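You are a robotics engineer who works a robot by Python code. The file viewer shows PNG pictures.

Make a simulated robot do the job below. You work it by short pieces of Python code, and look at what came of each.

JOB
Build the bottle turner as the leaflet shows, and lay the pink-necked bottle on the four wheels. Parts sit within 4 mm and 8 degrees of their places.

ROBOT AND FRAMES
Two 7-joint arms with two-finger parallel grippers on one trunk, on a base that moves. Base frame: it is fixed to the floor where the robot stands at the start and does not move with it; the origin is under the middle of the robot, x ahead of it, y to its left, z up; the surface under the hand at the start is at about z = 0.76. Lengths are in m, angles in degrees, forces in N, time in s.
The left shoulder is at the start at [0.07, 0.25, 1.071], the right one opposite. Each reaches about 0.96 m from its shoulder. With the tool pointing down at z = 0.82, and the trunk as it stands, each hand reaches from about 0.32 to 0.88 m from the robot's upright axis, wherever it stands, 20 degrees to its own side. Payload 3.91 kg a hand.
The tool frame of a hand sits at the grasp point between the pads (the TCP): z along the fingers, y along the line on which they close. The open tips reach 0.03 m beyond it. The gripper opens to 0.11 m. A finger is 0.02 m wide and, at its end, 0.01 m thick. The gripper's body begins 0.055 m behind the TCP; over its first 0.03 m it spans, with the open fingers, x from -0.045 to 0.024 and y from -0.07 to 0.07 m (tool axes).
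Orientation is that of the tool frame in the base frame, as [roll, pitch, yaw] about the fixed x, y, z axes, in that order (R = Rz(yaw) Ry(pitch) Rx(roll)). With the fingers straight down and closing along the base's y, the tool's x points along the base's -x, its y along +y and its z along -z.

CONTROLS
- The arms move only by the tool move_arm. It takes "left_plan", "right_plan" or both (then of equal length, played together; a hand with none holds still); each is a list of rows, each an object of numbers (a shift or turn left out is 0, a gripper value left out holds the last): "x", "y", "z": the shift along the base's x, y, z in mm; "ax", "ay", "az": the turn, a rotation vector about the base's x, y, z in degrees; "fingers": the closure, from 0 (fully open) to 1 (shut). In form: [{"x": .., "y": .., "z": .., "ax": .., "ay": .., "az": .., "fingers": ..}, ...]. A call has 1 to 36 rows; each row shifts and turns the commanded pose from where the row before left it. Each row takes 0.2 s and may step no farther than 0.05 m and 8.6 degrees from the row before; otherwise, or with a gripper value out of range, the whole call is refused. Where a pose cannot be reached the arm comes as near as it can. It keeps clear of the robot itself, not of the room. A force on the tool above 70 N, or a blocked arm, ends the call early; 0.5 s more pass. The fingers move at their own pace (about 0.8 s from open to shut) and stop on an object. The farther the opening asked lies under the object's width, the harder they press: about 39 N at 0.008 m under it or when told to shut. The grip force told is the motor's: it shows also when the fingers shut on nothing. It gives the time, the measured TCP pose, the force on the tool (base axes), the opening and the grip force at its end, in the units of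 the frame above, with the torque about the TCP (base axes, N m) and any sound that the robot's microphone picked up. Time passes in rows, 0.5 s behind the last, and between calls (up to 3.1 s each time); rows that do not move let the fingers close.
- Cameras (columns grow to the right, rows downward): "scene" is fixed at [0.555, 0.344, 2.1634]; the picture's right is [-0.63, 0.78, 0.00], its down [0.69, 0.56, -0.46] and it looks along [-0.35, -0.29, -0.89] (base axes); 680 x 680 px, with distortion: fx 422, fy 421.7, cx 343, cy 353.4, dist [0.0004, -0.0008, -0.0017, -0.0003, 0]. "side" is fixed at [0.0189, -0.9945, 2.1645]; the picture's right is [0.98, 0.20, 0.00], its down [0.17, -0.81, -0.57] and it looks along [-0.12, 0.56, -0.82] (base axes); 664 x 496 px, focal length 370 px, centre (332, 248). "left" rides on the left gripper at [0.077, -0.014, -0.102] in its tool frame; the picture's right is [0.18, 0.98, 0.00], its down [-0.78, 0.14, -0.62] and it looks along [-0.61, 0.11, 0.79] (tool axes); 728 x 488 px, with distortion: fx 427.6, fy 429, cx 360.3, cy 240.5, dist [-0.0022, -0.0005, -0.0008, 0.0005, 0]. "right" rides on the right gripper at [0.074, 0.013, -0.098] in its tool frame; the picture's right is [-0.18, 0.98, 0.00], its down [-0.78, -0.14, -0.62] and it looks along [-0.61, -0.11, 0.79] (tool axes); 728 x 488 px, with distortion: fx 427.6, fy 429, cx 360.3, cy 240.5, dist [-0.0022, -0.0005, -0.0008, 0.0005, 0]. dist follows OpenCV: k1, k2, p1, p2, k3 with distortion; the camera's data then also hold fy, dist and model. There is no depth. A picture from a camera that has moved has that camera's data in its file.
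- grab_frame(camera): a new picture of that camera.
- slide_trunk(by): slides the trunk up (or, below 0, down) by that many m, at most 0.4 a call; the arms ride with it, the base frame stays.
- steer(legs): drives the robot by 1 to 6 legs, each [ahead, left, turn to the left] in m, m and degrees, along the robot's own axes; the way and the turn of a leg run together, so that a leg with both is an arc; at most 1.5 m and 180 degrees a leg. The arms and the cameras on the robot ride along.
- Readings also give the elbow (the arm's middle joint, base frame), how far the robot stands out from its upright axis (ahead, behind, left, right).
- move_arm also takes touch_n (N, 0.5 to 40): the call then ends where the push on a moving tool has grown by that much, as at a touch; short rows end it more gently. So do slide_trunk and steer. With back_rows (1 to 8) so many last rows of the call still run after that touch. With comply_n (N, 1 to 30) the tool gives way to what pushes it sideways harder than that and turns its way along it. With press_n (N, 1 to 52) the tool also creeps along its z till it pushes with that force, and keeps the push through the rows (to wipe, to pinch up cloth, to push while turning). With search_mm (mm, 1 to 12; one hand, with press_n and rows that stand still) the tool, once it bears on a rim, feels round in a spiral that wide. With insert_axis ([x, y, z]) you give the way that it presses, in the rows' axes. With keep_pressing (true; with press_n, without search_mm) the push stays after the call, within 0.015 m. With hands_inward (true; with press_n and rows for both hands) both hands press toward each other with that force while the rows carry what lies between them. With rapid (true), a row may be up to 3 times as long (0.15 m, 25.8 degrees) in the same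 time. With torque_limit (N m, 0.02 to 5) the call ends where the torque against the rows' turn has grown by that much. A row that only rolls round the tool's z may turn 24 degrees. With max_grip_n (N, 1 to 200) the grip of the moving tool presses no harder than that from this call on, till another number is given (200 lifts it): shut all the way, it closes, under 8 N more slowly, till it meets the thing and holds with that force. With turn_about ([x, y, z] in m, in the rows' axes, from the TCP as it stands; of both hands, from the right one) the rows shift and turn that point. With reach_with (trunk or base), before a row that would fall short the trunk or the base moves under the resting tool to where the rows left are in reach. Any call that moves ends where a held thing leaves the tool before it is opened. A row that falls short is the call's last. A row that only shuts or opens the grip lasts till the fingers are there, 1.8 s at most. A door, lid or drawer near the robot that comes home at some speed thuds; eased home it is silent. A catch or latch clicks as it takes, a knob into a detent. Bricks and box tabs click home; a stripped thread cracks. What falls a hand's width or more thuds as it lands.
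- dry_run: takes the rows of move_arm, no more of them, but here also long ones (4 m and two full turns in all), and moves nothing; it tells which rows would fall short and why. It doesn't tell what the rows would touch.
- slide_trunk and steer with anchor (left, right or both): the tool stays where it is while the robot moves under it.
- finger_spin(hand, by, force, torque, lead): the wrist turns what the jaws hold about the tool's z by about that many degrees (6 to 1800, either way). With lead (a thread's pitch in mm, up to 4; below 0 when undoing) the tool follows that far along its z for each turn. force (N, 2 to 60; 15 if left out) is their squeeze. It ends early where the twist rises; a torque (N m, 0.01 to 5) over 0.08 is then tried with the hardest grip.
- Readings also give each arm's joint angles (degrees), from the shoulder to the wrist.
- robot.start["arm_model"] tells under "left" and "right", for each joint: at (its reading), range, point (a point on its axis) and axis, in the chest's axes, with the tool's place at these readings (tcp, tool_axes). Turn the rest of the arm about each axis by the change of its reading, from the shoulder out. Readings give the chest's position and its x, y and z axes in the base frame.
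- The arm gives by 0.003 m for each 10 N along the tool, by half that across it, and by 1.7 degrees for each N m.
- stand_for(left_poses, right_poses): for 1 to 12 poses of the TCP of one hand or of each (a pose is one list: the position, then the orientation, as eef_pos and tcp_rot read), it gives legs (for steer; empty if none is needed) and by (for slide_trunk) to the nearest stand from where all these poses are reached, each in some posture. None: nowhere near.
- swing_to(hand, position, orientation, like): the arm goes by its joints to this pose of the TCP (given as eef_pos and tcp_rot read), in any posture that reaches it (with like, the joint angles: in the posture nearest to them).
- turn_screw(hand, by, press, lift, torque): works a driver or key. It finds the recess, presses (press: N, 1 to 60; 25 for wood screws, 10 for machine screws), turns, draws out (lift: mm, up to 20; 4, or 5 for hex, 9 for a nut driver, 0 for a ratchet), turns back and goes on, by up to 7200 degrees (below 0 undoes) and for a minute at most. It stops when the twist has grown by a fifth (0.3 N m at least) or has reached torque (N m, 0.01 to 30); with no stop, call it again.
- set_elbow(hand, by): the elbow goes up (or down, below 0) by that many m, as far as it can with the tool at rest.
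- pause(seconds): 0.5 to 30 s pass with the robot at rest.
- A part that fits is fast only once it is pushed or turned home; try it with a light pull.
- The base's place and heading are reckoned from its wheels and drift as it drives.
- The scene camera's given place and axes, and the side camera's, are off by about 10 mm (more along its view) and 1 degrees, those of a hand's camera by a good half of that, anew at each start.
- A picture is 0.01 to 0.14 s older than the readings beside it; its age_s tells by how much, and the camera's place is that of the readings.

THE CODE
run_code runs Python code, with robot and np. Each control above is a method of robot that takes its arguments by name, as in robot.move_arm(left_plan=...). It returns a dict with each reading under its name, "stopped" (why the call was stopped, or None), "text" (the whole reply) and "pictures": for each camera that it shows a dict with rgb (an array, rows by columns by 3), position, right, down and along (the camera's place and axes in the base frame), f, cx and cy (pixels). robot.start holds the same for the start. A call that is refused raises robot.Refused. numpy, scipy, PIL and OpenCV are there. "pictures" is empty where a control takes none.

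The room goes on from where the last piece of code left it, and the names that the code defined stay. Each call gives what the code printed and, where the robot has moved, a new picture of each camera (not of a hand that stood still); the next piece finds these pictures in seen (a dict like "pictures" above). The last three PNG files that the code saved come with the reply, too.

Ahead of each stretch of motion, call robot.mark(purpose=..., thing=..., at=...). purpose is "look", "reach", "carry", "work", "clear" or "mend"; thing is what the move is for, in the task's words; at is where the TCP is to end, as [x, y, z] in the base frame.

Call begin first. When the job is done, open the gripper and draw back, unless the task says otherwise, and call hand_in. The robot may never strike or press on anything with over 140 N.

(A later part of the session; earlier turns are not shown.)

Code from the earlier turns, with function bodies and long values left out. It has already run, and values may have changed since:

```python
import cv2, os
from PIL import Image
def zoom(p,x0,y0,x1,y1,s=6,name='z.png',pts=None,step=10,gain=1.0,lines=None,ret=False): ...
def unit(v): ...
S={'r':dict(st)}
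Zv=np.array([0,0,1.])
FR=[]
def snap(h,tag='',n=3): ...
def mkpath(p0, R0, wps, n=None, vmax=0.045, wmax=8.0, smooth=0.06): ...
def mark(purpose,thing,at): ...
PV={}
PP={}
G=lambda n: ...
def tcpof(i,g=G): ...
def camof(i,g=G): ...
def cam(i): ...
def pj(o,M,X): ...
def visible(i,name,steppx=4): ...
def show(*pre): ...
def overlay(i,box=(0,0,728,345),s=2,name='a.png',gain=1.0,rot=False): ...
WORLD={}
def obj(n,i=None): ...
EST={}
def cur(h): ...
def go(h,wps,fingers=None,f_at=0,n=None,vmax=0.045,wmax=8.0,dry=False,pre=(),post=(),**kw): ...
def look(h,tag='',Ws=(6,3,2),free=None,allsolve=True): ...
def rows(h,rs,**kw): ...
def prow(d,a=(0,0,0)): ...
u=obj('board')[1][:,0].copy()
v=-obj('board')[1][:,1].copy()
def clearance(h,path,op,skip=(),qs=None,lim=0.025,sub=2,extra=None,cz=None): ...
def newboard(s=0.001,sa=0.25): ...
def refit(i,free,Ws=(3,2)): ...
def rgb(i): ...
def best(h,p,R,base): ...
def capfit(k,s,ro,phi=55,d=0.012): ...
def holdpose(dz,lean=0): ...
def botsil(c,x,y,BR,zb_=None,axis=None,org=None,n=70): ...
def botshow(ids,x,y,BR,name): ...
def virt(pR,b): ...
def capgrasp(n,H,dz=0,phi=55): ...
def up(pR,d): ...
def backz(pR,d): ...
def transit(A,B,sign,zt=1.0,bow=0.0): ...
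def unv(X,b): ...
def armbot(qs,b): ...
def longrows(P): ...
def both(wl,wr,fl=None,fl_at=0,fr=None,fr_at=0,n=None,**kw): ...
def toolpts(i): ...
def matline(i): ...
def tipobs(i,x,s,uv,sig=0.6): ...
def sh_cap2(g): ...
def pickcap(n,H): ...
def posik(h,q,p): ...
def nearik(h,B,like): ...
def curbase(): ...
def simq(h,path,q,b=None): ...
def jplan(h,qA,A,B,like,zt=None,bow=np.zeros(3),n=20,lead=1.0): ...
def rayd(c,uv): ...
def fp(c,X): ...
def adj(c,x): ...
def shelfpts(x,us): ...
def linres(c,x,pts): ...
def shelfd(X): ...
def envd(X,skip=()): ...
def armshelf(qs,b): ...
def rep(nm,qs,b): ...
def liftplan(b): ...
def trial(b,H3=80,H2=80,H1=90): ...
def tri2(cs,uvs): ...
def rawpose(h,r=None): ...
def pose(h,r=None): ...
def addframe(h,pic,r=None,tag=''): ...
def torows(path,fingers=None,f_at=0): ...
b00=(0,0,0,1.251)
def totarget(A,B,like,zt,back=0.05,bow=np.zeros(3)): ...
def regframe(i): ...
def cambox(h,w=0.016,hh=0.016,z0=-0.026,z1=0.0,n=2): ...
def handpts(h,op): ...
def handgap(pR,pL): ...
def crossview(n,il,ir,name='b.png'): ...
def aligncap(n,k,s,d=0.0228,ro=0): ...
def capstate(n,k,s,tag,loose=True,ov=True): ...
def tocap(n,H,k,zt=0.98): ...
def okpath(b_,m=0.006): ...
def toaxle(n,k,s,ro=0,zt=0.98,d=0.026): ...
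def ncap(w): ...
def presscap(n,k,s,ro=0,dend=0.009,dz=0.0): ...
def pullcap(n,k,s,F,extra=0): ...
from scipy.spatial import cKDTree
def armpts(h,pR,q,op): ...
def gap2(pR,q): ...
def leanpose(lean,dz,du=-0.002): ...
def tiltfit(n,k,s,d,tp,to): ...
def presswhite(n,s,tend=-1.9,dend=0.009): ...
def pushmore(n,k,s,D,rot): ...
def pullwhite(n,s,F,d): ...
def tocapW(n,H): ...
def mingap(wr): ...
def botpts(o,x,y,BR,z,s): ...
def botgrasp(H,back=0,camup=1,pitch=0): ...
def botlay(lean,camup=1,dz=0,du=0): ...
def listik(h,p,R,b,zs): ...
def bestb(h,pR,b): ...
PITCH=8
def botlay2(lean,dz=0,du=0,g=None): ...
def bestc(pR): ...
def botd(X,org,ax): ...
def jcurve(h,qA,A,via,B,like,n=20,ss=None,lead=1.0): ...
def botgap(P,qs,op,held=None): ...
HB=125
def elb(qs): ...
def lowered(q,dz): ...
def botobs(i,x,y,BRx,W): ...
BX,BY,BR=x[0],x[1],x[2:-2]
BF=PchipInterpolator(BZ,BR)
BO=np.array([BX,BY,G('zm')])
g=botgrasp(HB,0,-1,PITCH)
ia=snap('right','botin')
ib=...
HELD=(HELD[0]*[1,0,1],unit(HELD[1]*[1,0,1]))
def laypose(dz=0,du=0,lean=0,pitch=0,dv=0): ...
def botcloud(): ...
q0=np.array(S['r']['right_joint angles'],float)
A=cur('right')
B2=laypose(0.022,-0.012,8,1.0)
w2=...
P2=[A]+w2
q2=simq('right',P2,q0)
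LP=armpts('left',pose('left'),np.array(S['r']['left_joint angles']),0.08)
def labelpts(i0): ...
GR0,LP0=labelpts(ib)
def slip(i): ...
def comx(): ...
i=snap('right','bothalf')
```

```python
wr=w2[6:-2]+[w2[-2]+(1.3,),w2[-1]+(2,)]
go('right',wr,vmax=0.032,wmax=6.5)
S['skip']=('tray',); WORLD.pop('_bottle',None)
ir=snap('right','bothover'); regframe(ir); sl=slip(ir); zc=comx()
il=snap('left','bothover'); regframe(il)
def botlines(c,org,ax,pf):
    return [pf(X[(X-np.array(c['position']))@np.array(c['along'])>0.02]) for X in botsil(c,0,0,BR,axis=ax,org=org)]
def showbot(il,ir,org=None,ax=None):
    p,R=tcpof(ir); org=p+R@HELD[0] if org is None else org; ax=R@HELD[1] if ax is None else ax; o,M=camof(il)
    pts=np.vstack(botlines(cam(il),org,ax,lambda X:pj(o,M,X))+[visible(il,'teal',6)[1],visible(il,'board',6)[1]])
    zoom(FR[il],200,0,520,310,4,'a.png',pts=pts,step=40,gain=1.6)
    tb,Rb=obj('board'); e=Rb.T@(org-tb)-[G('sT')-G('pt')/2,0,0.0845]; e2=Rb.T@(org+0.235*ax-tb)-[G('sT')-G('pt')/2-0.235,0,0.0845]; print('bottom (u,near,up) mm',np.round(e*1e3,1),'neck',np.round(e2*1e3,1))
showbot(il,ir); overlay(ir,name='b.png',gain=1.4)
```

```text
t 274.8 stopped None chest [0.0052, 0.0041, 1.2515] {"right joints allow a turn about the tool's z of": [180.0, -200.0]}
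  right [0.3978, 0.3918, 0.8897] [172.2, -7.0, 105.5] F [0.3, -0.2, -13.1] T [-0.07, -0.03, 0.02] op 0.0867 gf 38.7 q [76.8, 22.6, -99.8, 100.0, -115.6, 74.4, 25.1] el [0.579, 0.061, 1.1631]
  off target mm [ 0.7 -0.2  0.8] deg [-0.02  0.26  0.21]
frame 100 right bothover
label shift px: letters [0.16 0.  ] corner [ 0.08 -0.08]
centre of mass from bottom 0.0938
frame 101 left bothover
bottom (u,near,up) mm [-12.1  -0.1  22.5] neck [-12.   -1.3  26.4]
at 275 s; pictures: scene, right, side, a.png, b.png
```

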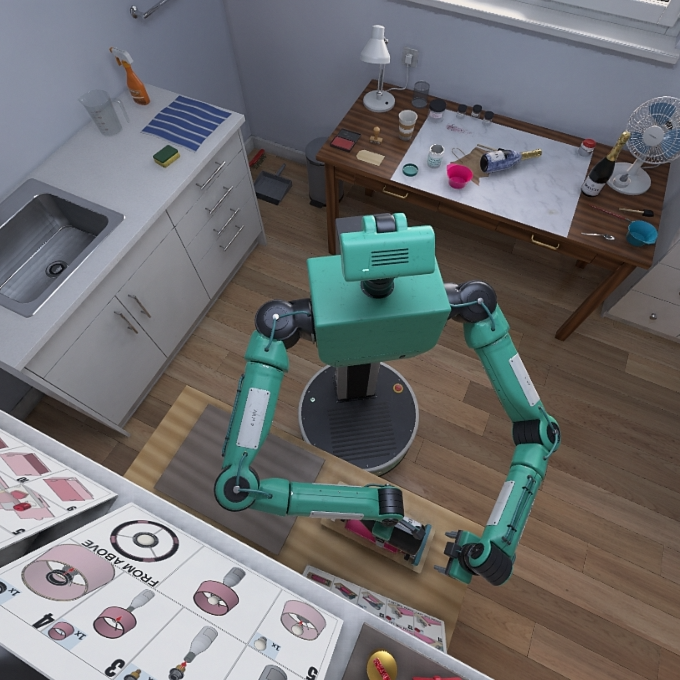

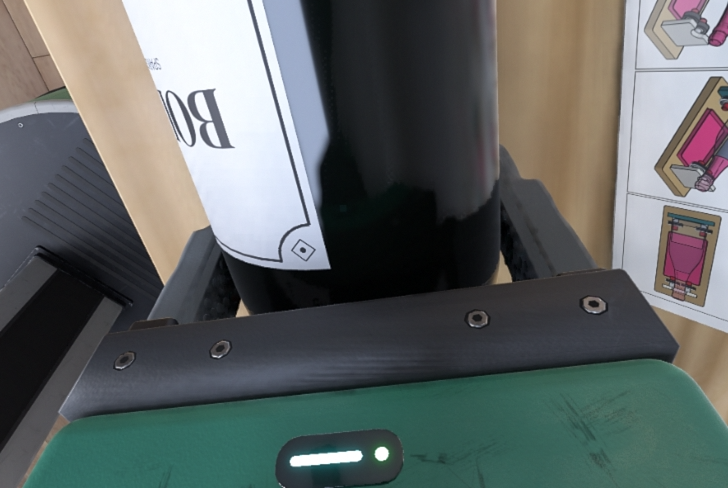

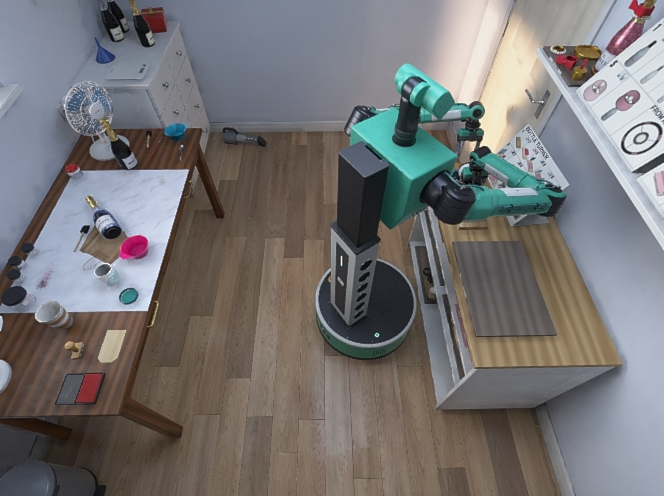

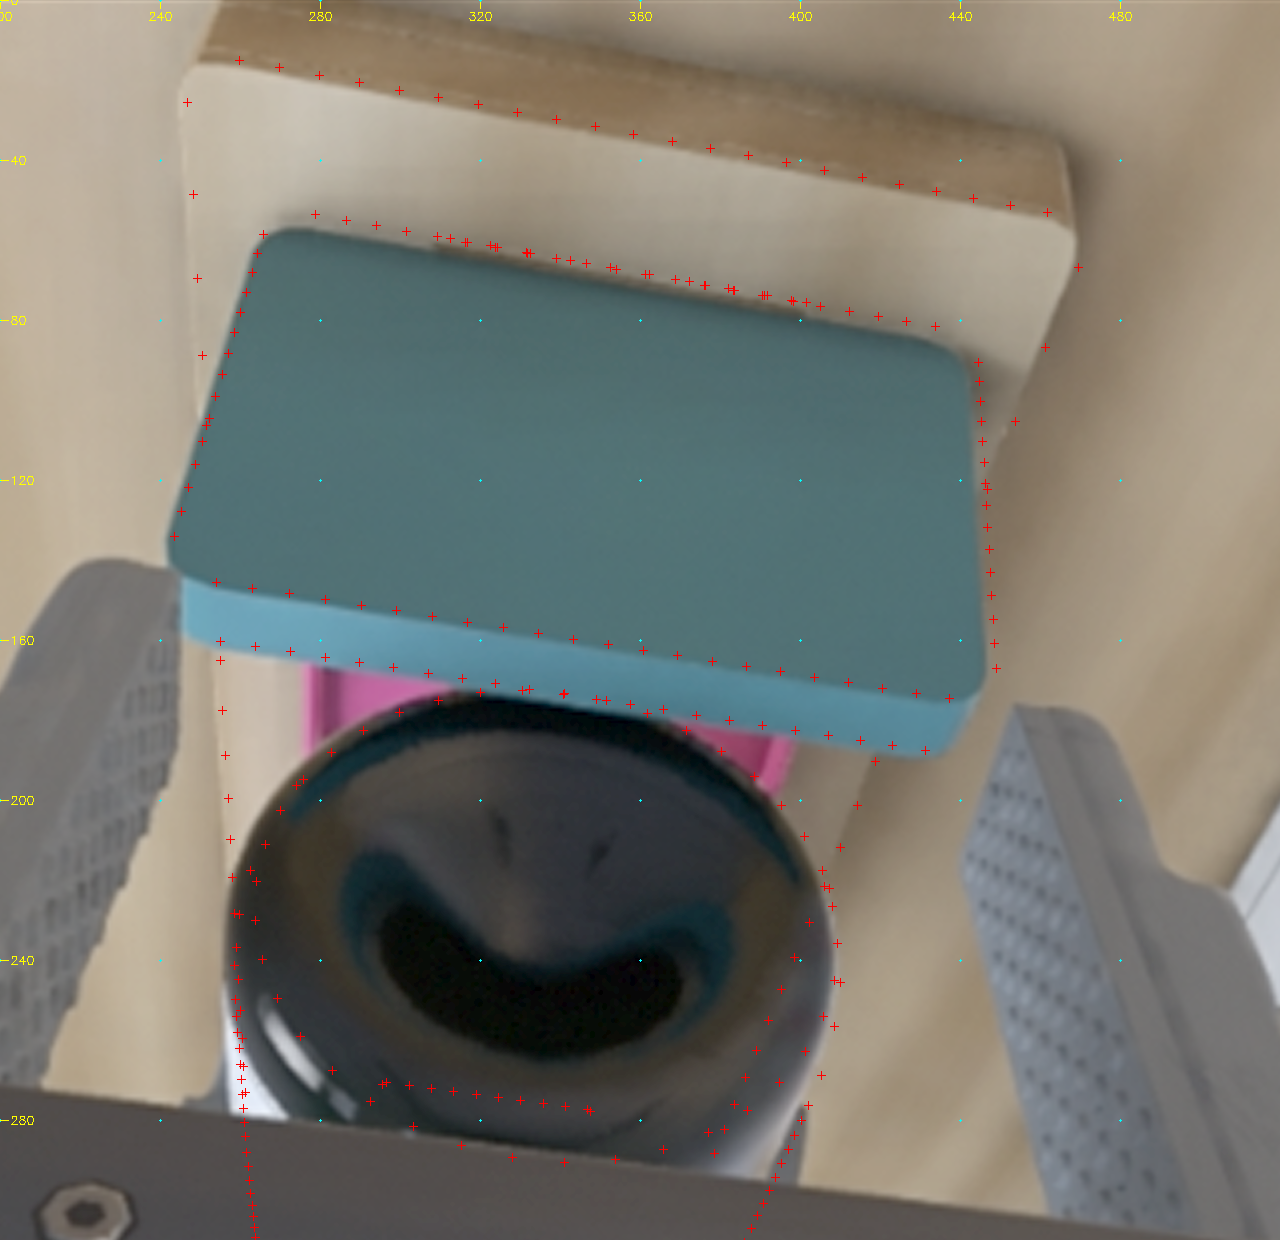

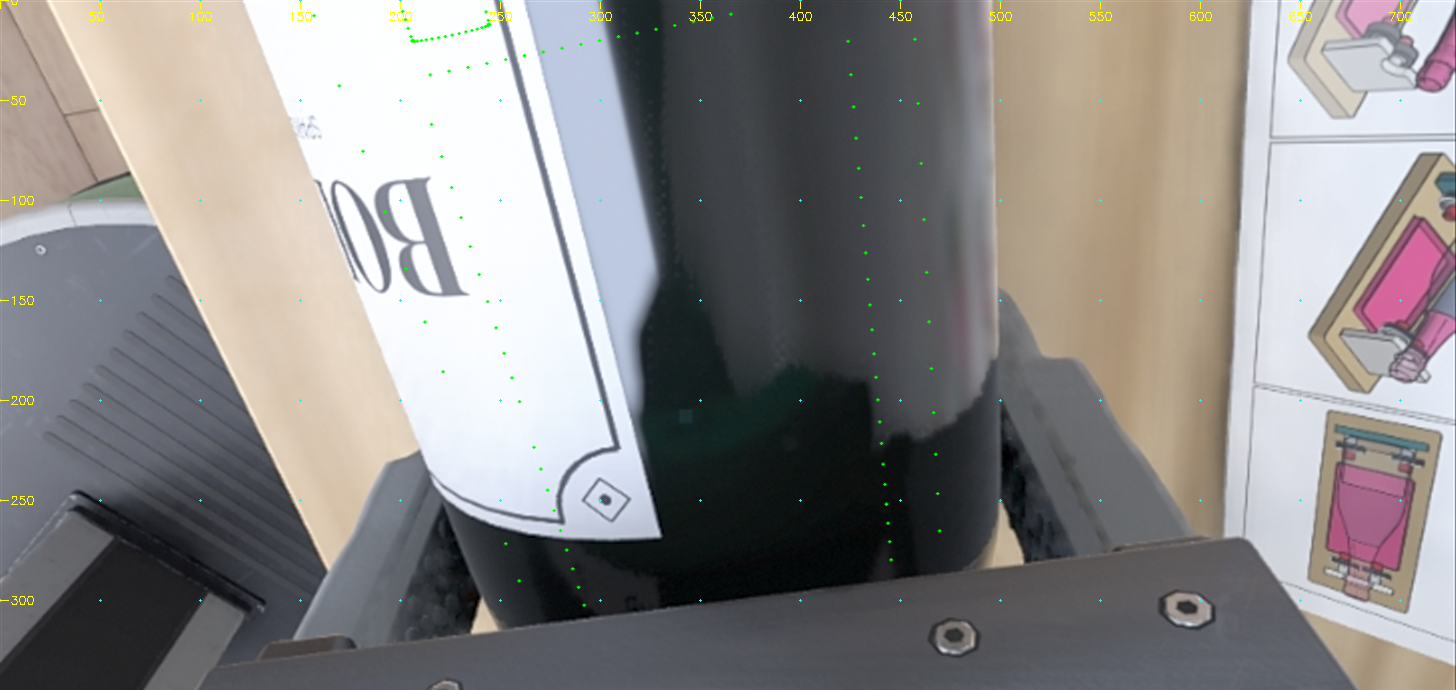

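```python
pics=[robot.grab_frame(camera='right')['pictures']['right']['rgb'].astype(np.float32) for k in range(6)]; im=np.mean(pics,0)
src=np.float32([[663.3,205],[721,216],[702.5,307.5],[654,296]]); s=4.0
dst=np.float32([[-70,164.6],[70,164.6],[70,-164.6],[-70,-164.6]]); d2=np.float32(np.c_[(190-dst[:,1])*s,(90-dst[:,0])*s])
Hh=cv2.getPerspectiveTransform(src,d2); o=np.clip(cv2.warpPerspective(im,Hh,(int(390*s),int(180*s)),flags=cv2.INTER_LANCZOS4),0,255).astype(np.uint8)
for uu in range(-180,181,20): c=int((190-uu)*s); cv2.line(o,(c,0),(c,14),(0,0,0),1); cv2.putText(o,str(uu),(c-14,28),0,0.45,(0,0,0),1)
Image.fromarray(o).save('a.png')
FR[il]['skip']=('tray','white','w1','w3','c1','c2'); FR[il]['objs']['_b']=(lambda g_:[('C',0,0,0.045,0.045,0,0.12,0,'')],lambda g_,k,pR=tcpof(ir):(pR[0]+pR[1]@HELD[0],np.c_[pR[1][:,1],np.cross(pR[1]@HELD[1],pR[1][:,1]),pR[1]@HELD[1]]))
refit(il,(S['iT']+'4',),Ws=(5,3,2)); show(S['iT']); import shutil; shutil.copy('a.png','c.png'); showbot(il,ir)
```

```text
iT35_0=0.0001(0.0000)  iT35_1=0.0002(0.0000)  iT35_2=-0.0002(0.0000)  iT35_3=0.0331(0.0000)  iT35_4=3.0204(0.1553)  iT35_5=0.0038(0.0000)
bottom (u,near,up) mm [-12.1  -0.1  22.5] neck [-12.   -1.3  26.4]
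at 275 s; pictures: c.png, a.png
```

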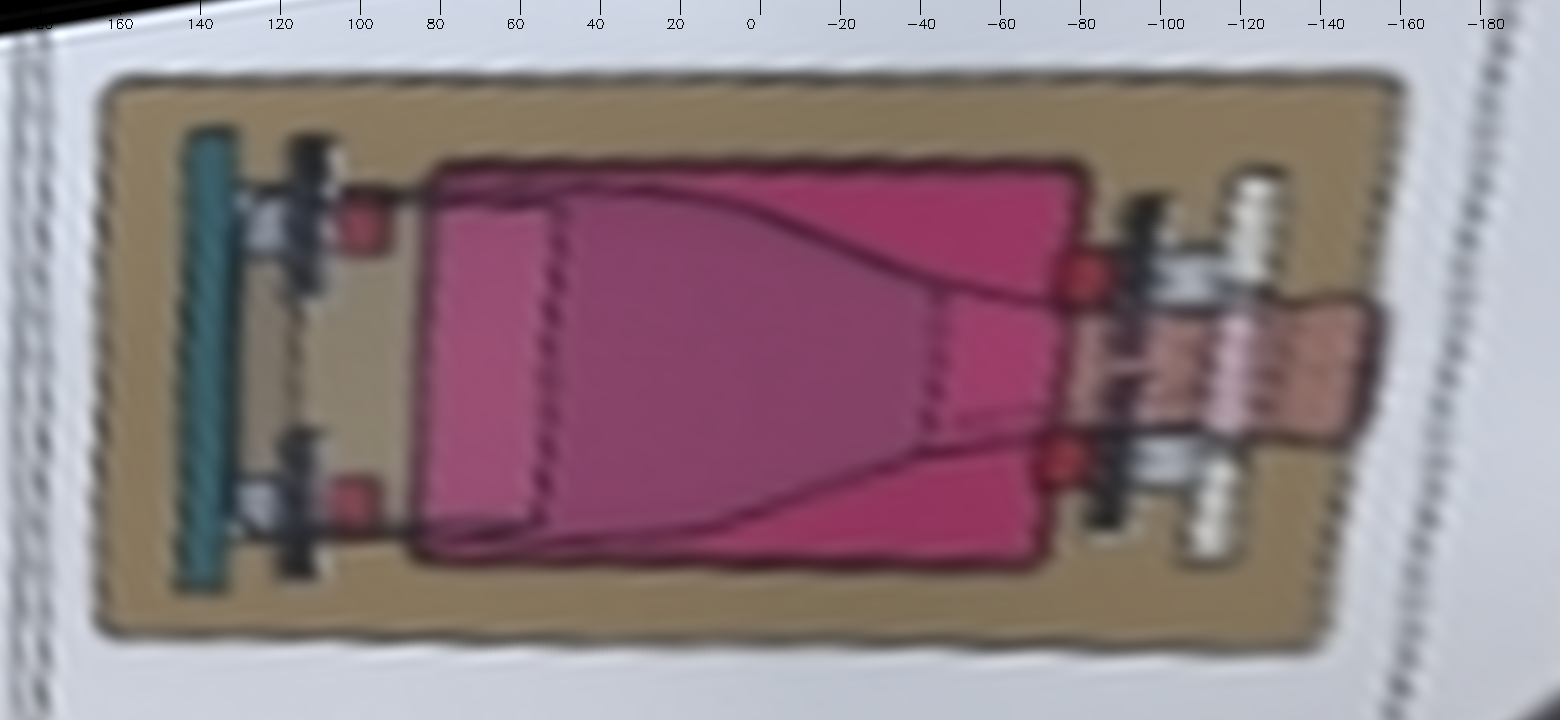

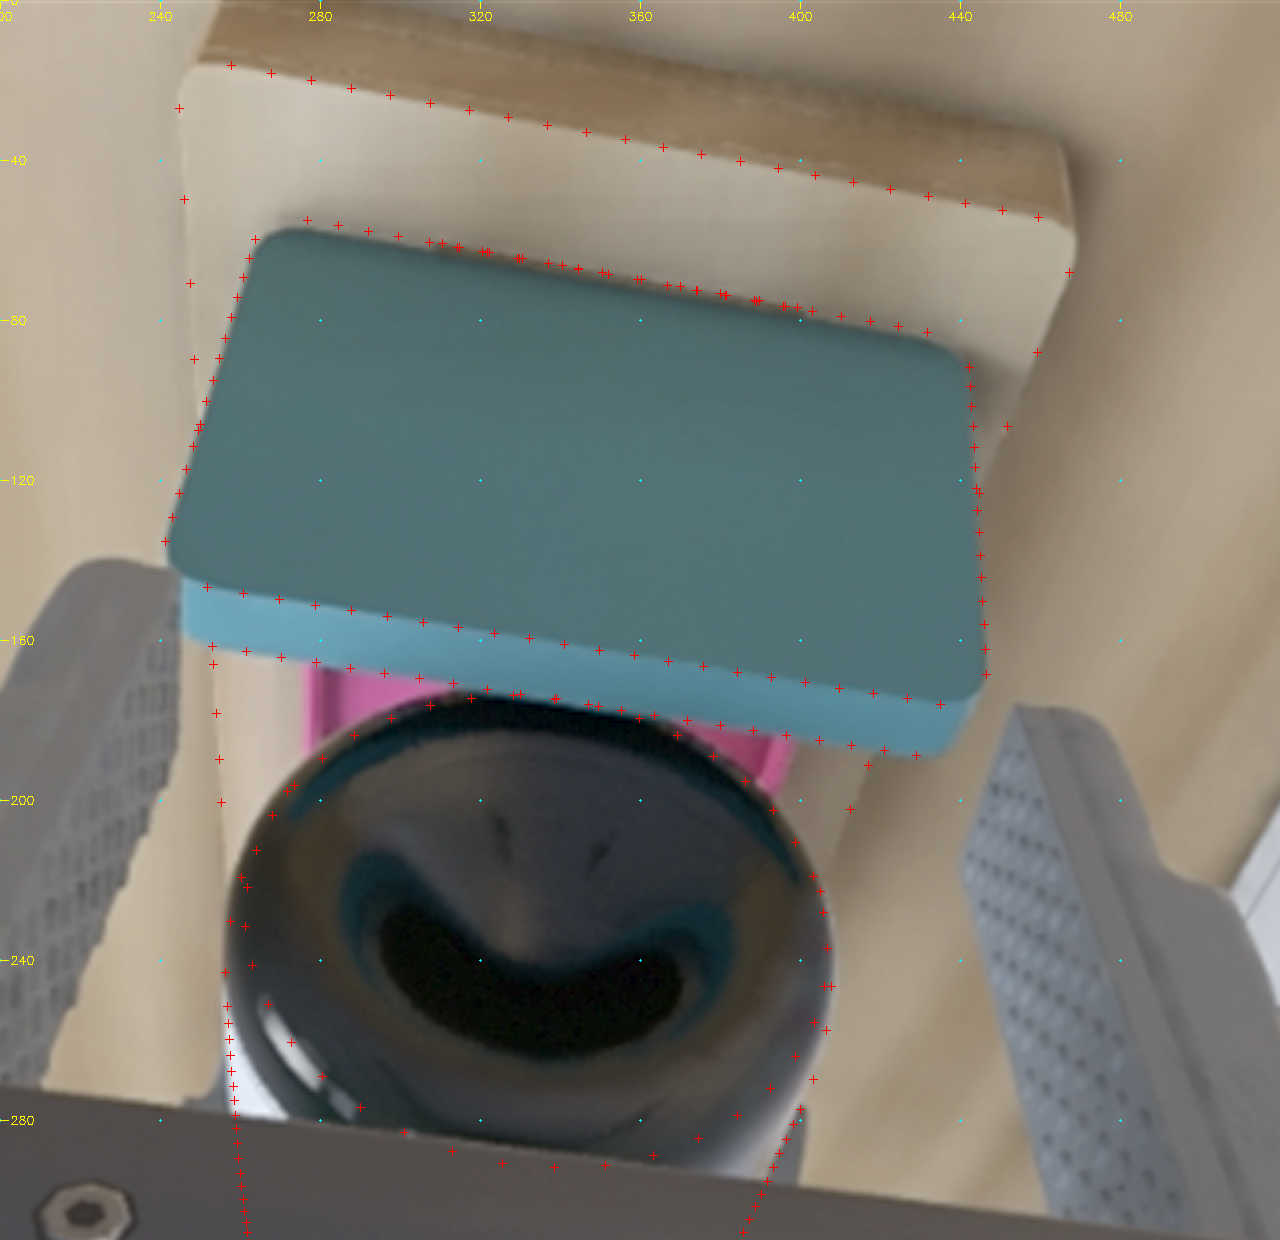

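```python
def botlook(tag,t0=None):
    global ir,il
    ir=snap('right',tag); regframe(ir); slip(ir)
    newboard(0.0005,0.15)
    if t0 is not None: PV[S['iT']+'4']=t0
    PP[S['iT']+'4']=(0.,3.)
    il=snap('left',tag); regframe(il); FR[il]['skip']=('tray','white','w1','w3','c1','c2','w2','w4','c3','c4')
    FR[il]['objs']['_b']=(lambda g_:[('C',0,0,0.045,0.045,0.003,0.12,0,'')],lambda g_,k,pR=tcpof(ir):(pR[0]+pR[1]@HELD[0],np.c_[pR[1][:,1],np.cross(pR[1]@HELD[1],pR[1][:,1]),pR[1]@HELD[1]]))
    refit(il,(S['iT'],S['B']),Ws=(6,4,3,2)); show(S['iT'],S['B']); showbot(il,ir)
EST['right']=tcpof(ir)
mark('carry','pink-necked bottle',laypose(0,0,8)[0])
go('right',[laypose(0.0045,-0.006,8,0.1),laypose(0.0035,0.001,8,0.1)+(2,)],vmax=0.007,post=[{},{}])
botlook('botnear',-1.0)
```

```text
t 276.8 stopped None chest [0.0051, 0.0042, 1.2515] {'left_mean force': [0.49, -0.26, 0.11], 'right_mean force': [-0.03, -0.43, -13.62], "right joints allow a turn about the tool's z of": [180.0, -200.0]}
  right [0.3937, 0.4038, 0.8688] [171.7, -7.9, 105.6] F [-0.8, -0.3, -13.0] T [-0.06, -0.05, 0.05] op 0.0867 gf 38.8 q [74.9, 20.8, -100.4, 97.0, -117.7, 72.4, 25.0] el [0.5714, 0.0707, 1.1484]
  off target mm [-0.2 -0.8 -0.1] deg [ 0.1  -0.2   0.24]
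frame 102 right botnear
label shift px: letters [ 0.15 -0.01] corner [ 0.07 -0.09]
frame 103 left botnear
iT36_0=0.0001(0.0002)  iT36_1=0.0001(0.0002)  iT36_2=-0.0001(0.0002)  iT36_3=0.0169(0.1581)  iT36_4=-1.8331(0.1585)  iT36_5=0.0115(0.0907)
B36_x=0.4055(0.0004)  B36_y=0.3686(0.0004)  B36_yaw=103.4514(0.1033)
bottom (u,near,up) mm [0.4 0.4 3.6] neck [ 0.4 -0.9  4. ]
at 277 s; pictures: scene, right, side, a.png
```

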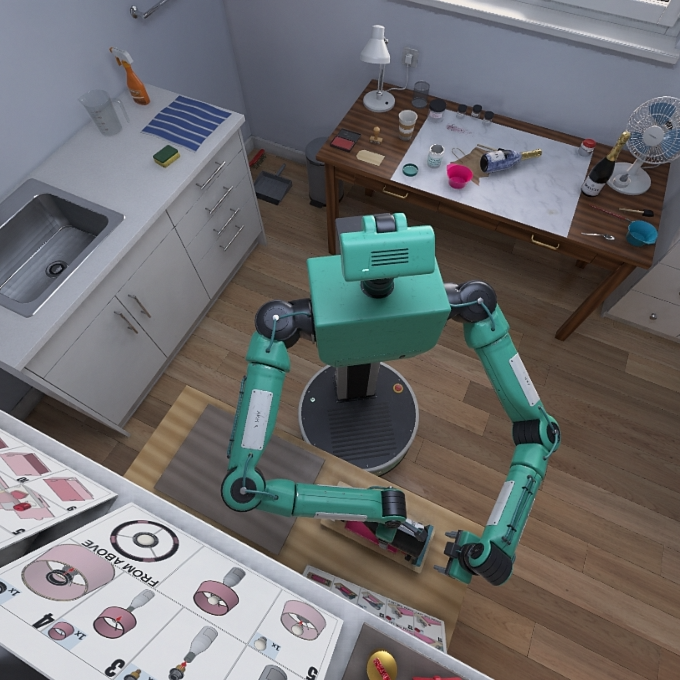

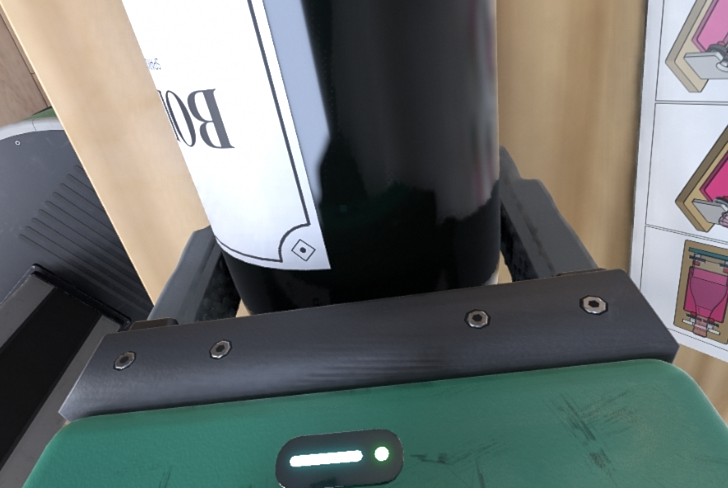

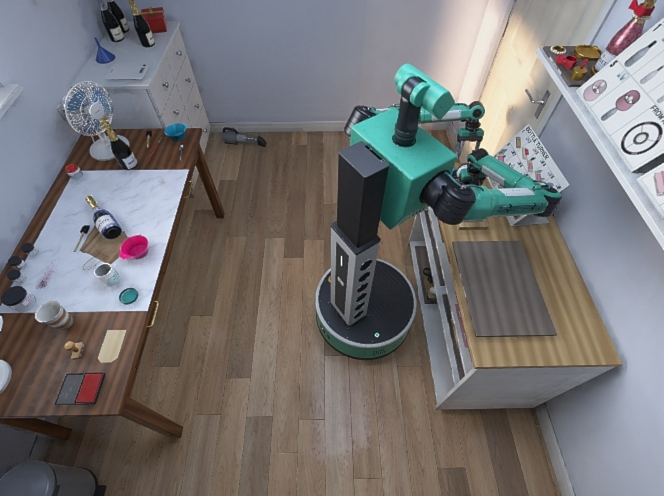

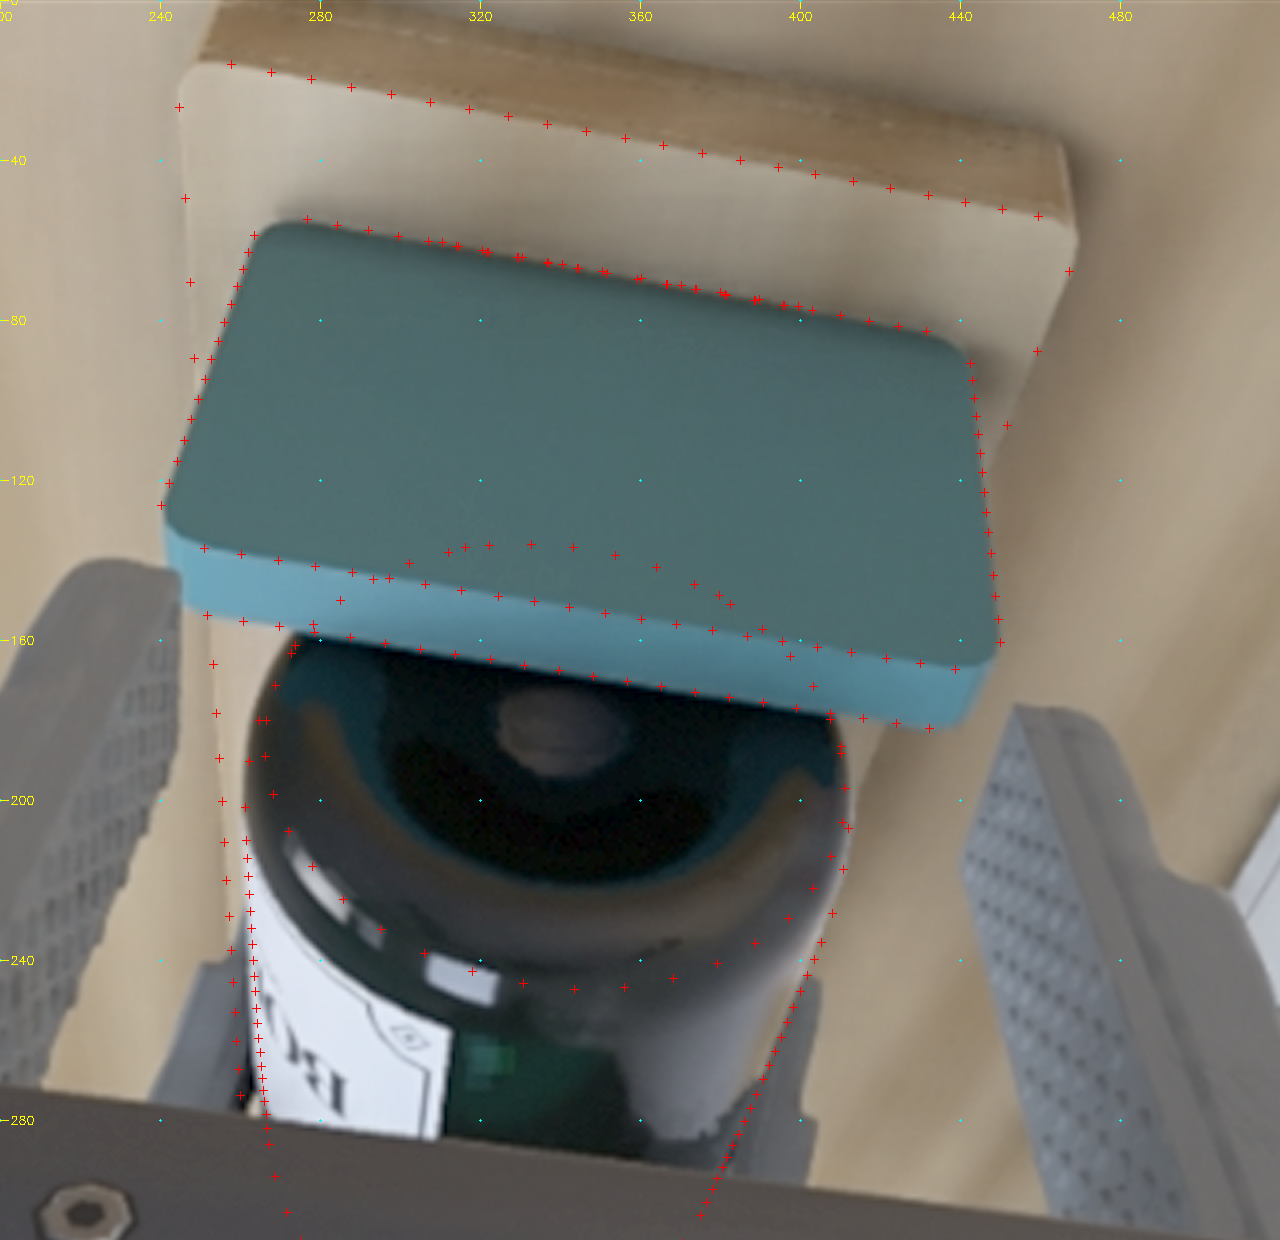

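```python
Dn=np.array([0,0,-1.])
rows('right',[prow(1.8*Dn),prow(1.8*Dn),prow(1.8*Dn-0.4*u+0.3*v),prow(1.7*Dn-0.4*u+0.3*v),prow(1.5*Dn-0.4*u+0.2*v),{},{}],touch_n=16)
print(S['r']['right_mean force'])
botlook('botdown',0.0)
```

```text
t 278.3 stopped None chest [0.0041, 0.0029, 1.2524] {'left_mean force': [0.05, 0.11, 0.1], 'right_mean force': [-0.74, -4.91, -2.12], "right joints allow a turn about the tool's z of": [180.0, -200.0]}
  right [0.3946, 0.4031, 0.8657] [171.7, -8.3, 105.3] F [-0.1, -5.0, -2.5] T [0.06, 0.04, -0.08] op 0.0867 gf 39.1 q [74.5, 20.9, -100.5, 96.8, -118.3, 71.9, 25.1] el [0.5715, 0.0704, 1.1458]
[-0.74, -4.91, -2.12]
frame 104 right botdown
label shift px: letters [ 0.16 -0.01] corner [ 0.08 -0.09]
frame 105 left botdown
iT37_0=0.0001(0.0002)  iT37_1=0.0002(0.0002)  iT37_2=-0.0002(0.0001)  iT37_3=0.0048(0.1544)  iT37_4=-0.8336(0.1563)  iT37_5=-0.0017(0.0905)
B37_x=0.4057(0.0004)  B37_y=0.3686(0.0004)  B37_yaw=103.3936(0.1035)
bottom (u,near,up) mm [-0.1 -0.   0.4] neck [-0.1 -0.3 -1.1]
at 278 s; pictures: scene, right, side, a.png
```

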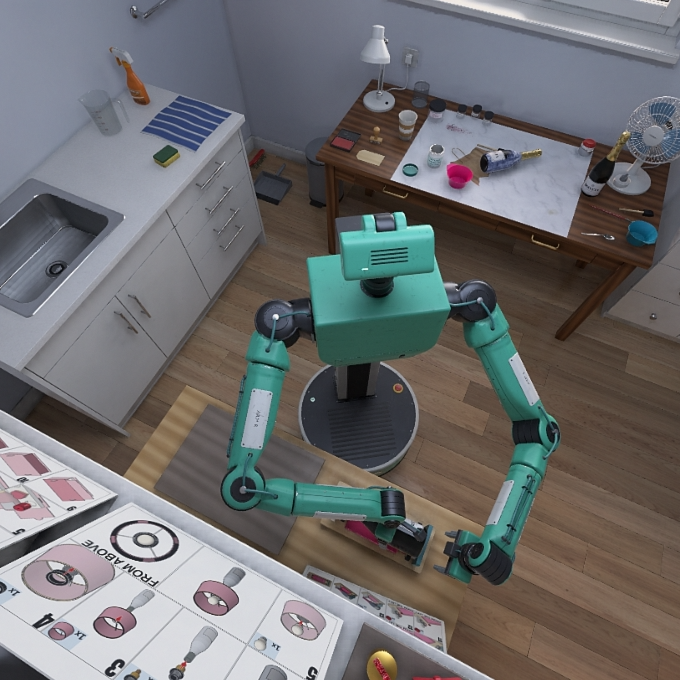

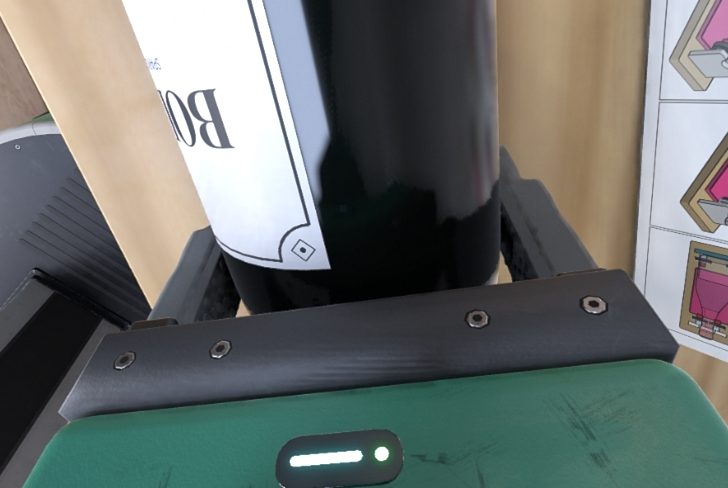

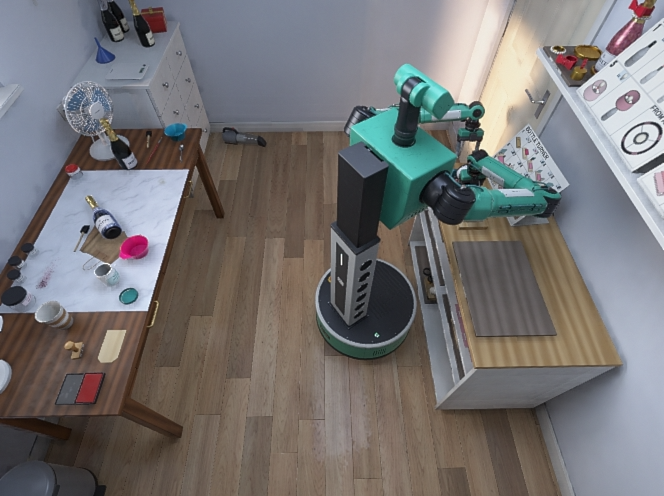

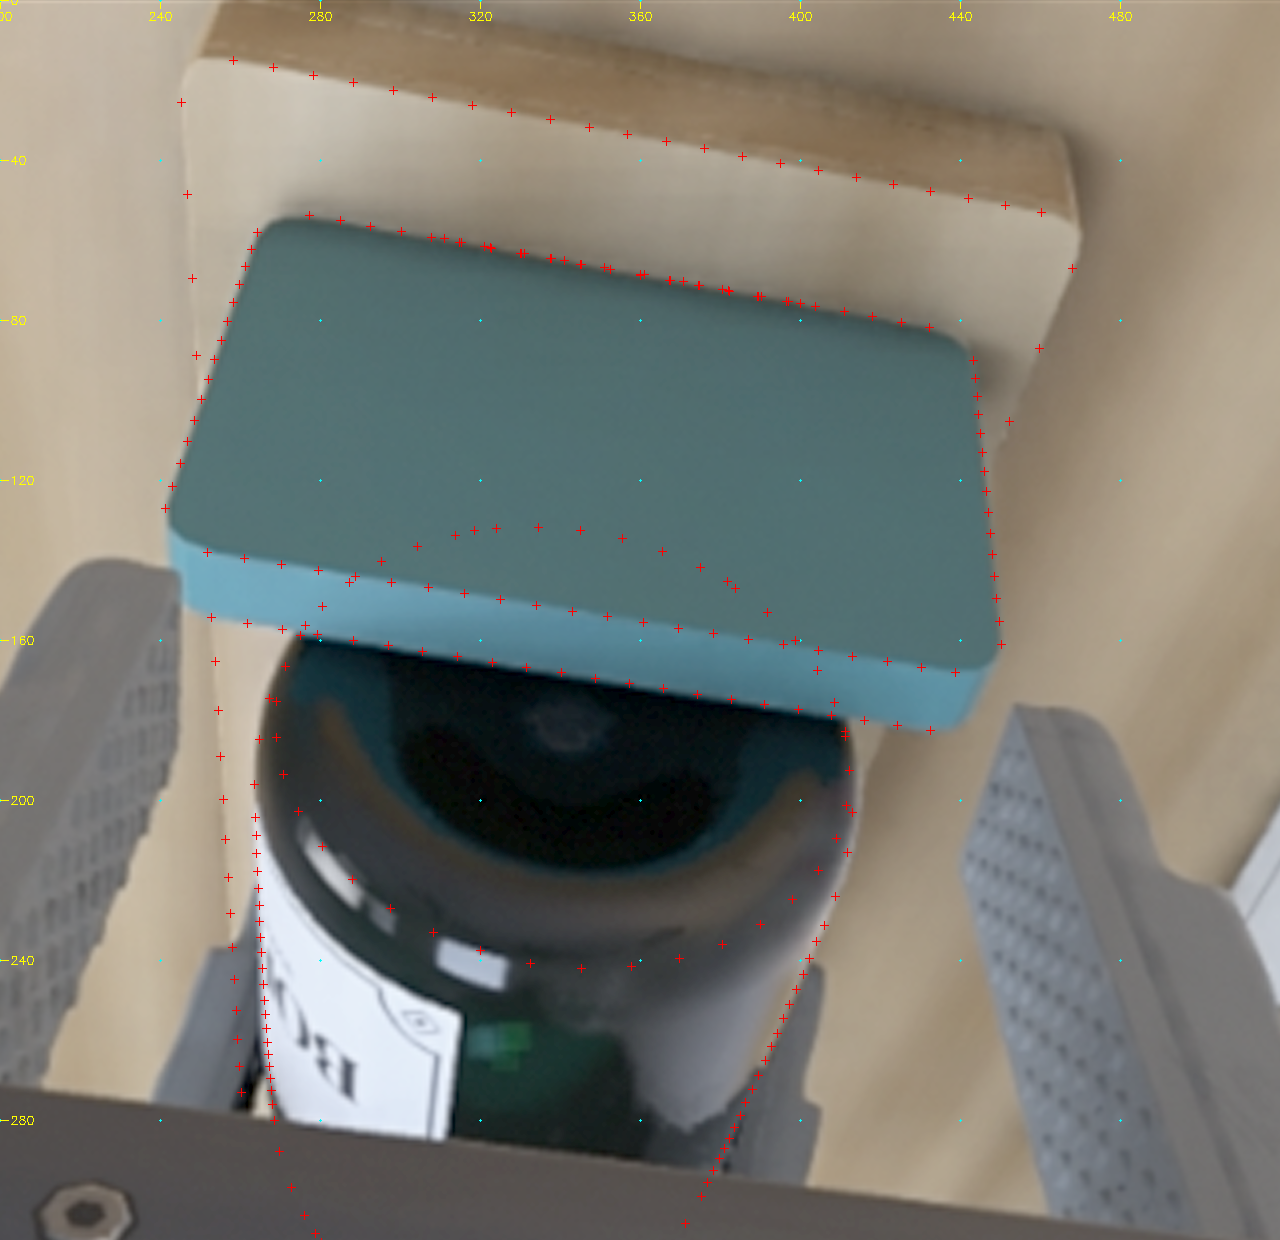

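```python
rows('right',[prow(0.5*Dn-1.5*u-0.35*v)]*2+[{},{}])
print(S['r']['right_mean force'])
botlook('botease',0.0)
```

```text
t 279.2 stopped None chest [0.0047, 0.0045, 1.2523] {'left_mean force': [0.22, -0.12, -0.09], 'right_mean force': [1.39, 2.22, 2.29], "right joints allow a turn about the tool's z of": [180.0, -210.0]}
  right [0.3948, 0.4009, 0.8643] [171.5, -8.2, 105.3] F [1.6, 2.2, 1.9] T [-0.06, -0.04, -0.12] op 0.0867 gf 38.7 q [74.5, 21.1, -100.6, 97.0, -118.4, 72.1, 25.3] el [0.5677, 0.0688, 1.1463]
[1.39, 2.22, 2.29]
frame 106 right botease
label shift px: letters [ 0.19 -0.03] corner [ 0.11 -0.1 ]
frame 107 left botease
iT38_0=0.0000(0.0002)  iT38_1=0.0002(0.0002)  iT38_2=-0.0001(0.0002)  iT38_3=0.0047(0.1595)  iT38_4=0.3229(0.1629)  iT38_5=0.0019(0.0906)
B38_x=0.4056(0.0004)  B38_y=0.3687(0.0004)  B38_yaw=103.3996(0.1034)
bottom (u,near,up) mm [-2.1  0.  -0.5] neck [-2.1 -0.1 -1.2]
at 279 s; pictures: scene, side, a.png
```

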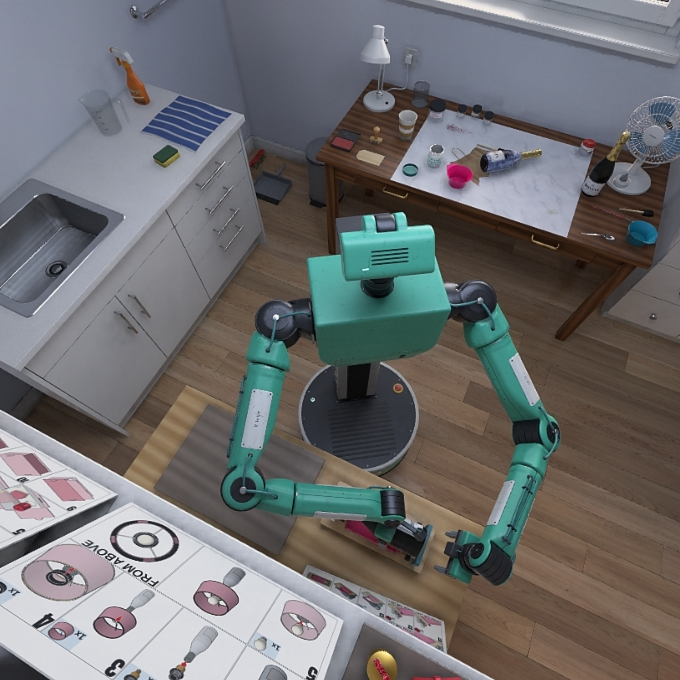

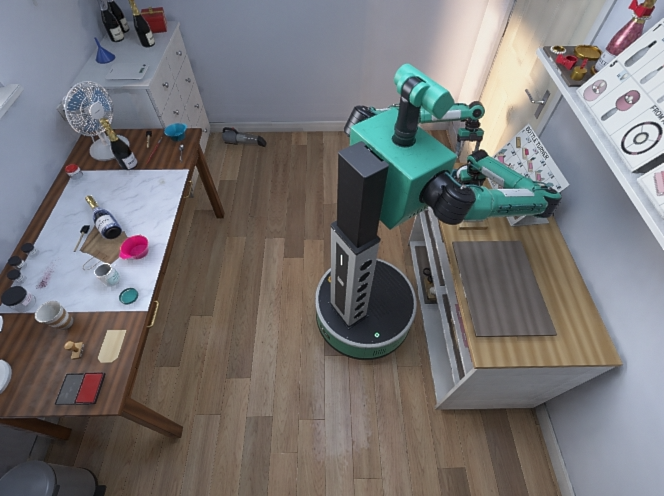

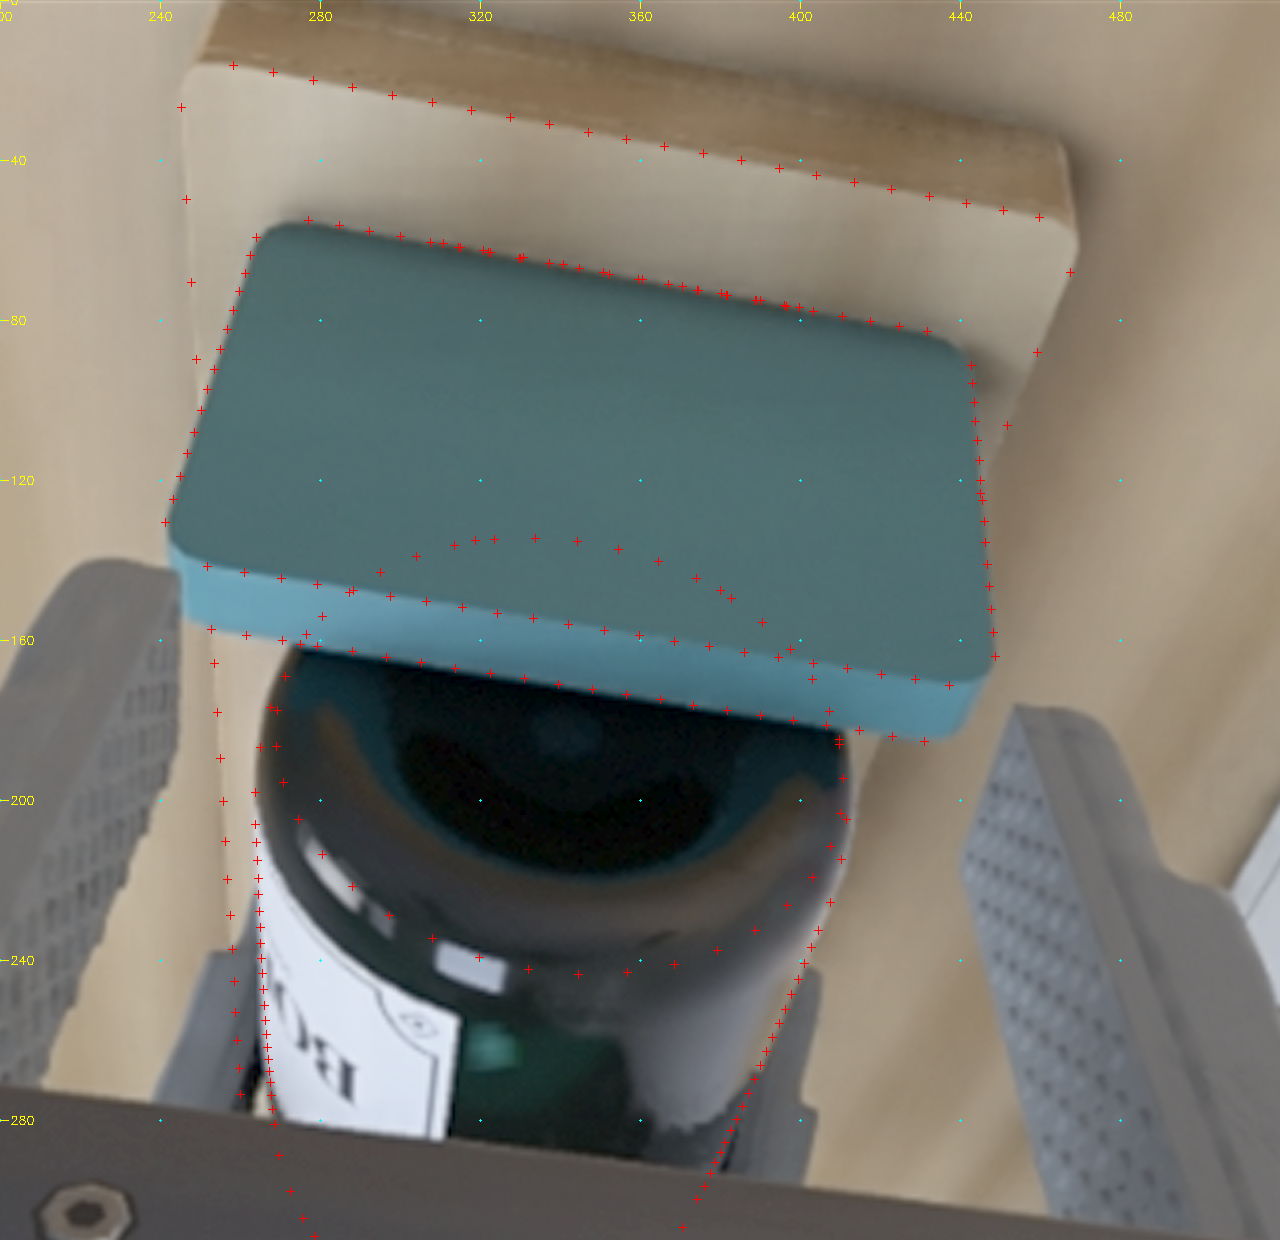

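```python
EST.pop('right',None); A=cur('right'); BOT=(A[0]+A[1]@HELD[0],A[1]@HELD[1]); rad=Zv*np.cos(np.radians(8))-v*np.sin(np.radians(8))
E1=(A[0]+0.085*rad,A[1]); Rr=laypose(0,0,30)[1]; E2=(A[0]-0.06*u-0.10*v+[0,0,0.125],Rr); wr=[E1+(2,),E2]
q0=np.array(S['r']['right_joint angles'],float); P=mkpath(*A,wr); qs=simq('right',P,q0); bg=None
sh=armshelf(qs,b00); gp_=min(gap2(p,q) for p,q in zip(P,qs)); bg=min(botd(X@p[1].T+p[0],*BOT).min()-m for p in P[1:] for X,m in handpts('right',0.11).values())
txt=robot.dry_run(right_plan=torows(P))['text']; print(sh,gp_,bg,txt,np.round(qs[-1]))
if sh>0.04 and gp_[0]>0.015 and bg>0.005 and 'every row' in txt:
    mark('clear','pink-necked bottle',E2[0])
    rows('right',[{'fingers':0.0}])
    go('right',wr)
    newboard(0.0005,0.15); PP[S['iW']+'4']=(0.,3.); PP[S['iT']+'4']=(0.,3.); PV[S['iW']+'4']=1.5
    e1=unit(np.cross(Zv,BOT[1])); WORLD['_b']=(lambda g_:[('C',0,0,0.0455,0.0455,0.002,0.125,0,''),('C',0,0,0.041,0.041,0.125,0.15,0,''),('C',0,0,0.033,0.033,0.15,0.18,0,''),('C',0,0,0.023,0.023,0.18,0.21,0,''),('C',0,0,0.0185,0.0185,0.21,0.3,0,'')],lambda g_,k:(BOT[0],np.c_[e1,np.cross(BOT[1],e1),BOT[1]]))
    il=look('left','end',Ws=(5,3,2),free=(S['B'],S['iT']),allsolve=False); show(S['iT'])
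    ir=look('right','end',Ws=(5,3,2),free=(S['iW'],),allsolve=False); show(S['iW'],S['B']); overlay(ir,gain=1.3)
```

```text
0.08302945016567691 (np.float64(0.036), 'body', 'camera') 0.01180913163453285 every row is in reach [  87.   15. -105.  124. -125.   99.   53.]
t 281.5 stopped None chest [0.0047, 0.0041, 1.2522] {'left_mean force': [0.05, -0.22, 0.17], 'right_mean force': [0.06, -0.18, -1.52], "right joints allow a turn about the tool's z of": [180.0, -210.0]}
  right [0.3951, 0.4007, 0.8634] [171.8, -7.9, 105.4] F [0.7, -0.5, 0.4] T [0.04, -0.01, -0.01] op 0.1099 gf 0.1 q [74.5, 21.3, -100.5, 97.2, -118.2, 72.1, 25.0] el [0.5722, 0.0658, 1.1478]
t 283.5 stopped None chest [0.0037, 0.0038, 1.2529] {"right joints allow a turn about the tool's z of": [130.0, -250.0]}
  right [0.3116, 0.3194, 0.9833] [150.1, -6.5, 107.9] F [0.1, 0.2, -0.6] T [-0.01, -0.03, -0.01] op 0.1099 gf 0.1 q [85.4, 14.7, -103.7, 123.9, -126.0, 99.9, 52.1] el [0.5551, 0.1135, 1.2177]
  off target mm [-0.4  0.7 -6. ] deg [-0.53  0.19 -0.22]
frame 108 left end
n 187 median|r| 0.224
tcp est [0.3614 0.5513 0.9463] [-179.8749   17.6229  103.2115]
f108_0=0.0001(0.0005)  f108_1=-0.0002(0.0005)  f108_2=-0.0004(0.0003)  f108_3=0.0138(0.1084)  f108_4=-0.0205(0.0958)  f108_5=0.0095(0.0941)
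iT39_0=0.0000(0.0002)  iT39_1=0.0002(0.0002)  iT39_2=-0.0001(0.0002)  iT39_3=-0.0338(0.1667)  iT39_4=2.0169(0.1645)  iT39_5=-0.0023(0.0902)
frame 109 right end
n 243 median|r| 0.282
tcp est [0.3168 0.3163 0.9815] [150.1714  -6.6495 107.3756]
f109_0=0.0014(0.0004)  f109_1=0.0012(0.0005)  f109_2=-0.0022(0.0005)  f109_3=0.1225(0.1025)  f109_4=0.0757(0.0973)  f109_5=0.1276(0.0830)
iW39_0=-0.0001(0.0002)  iW39_1=-0.0000(0.0002)  iW39_2=0.0003(0.0003)  iW39_3=0.4640(0.1440)  iW39_4=2.0872(0.2448)  iW39_5=-0.0442(0.0901)
B39_x=0.4056(0.0000)  B39_y=0.3687(0.0000)  B39_yaw=103.3893(0.0000)
at 284 s; pictures: scene, right, side, a.png
```

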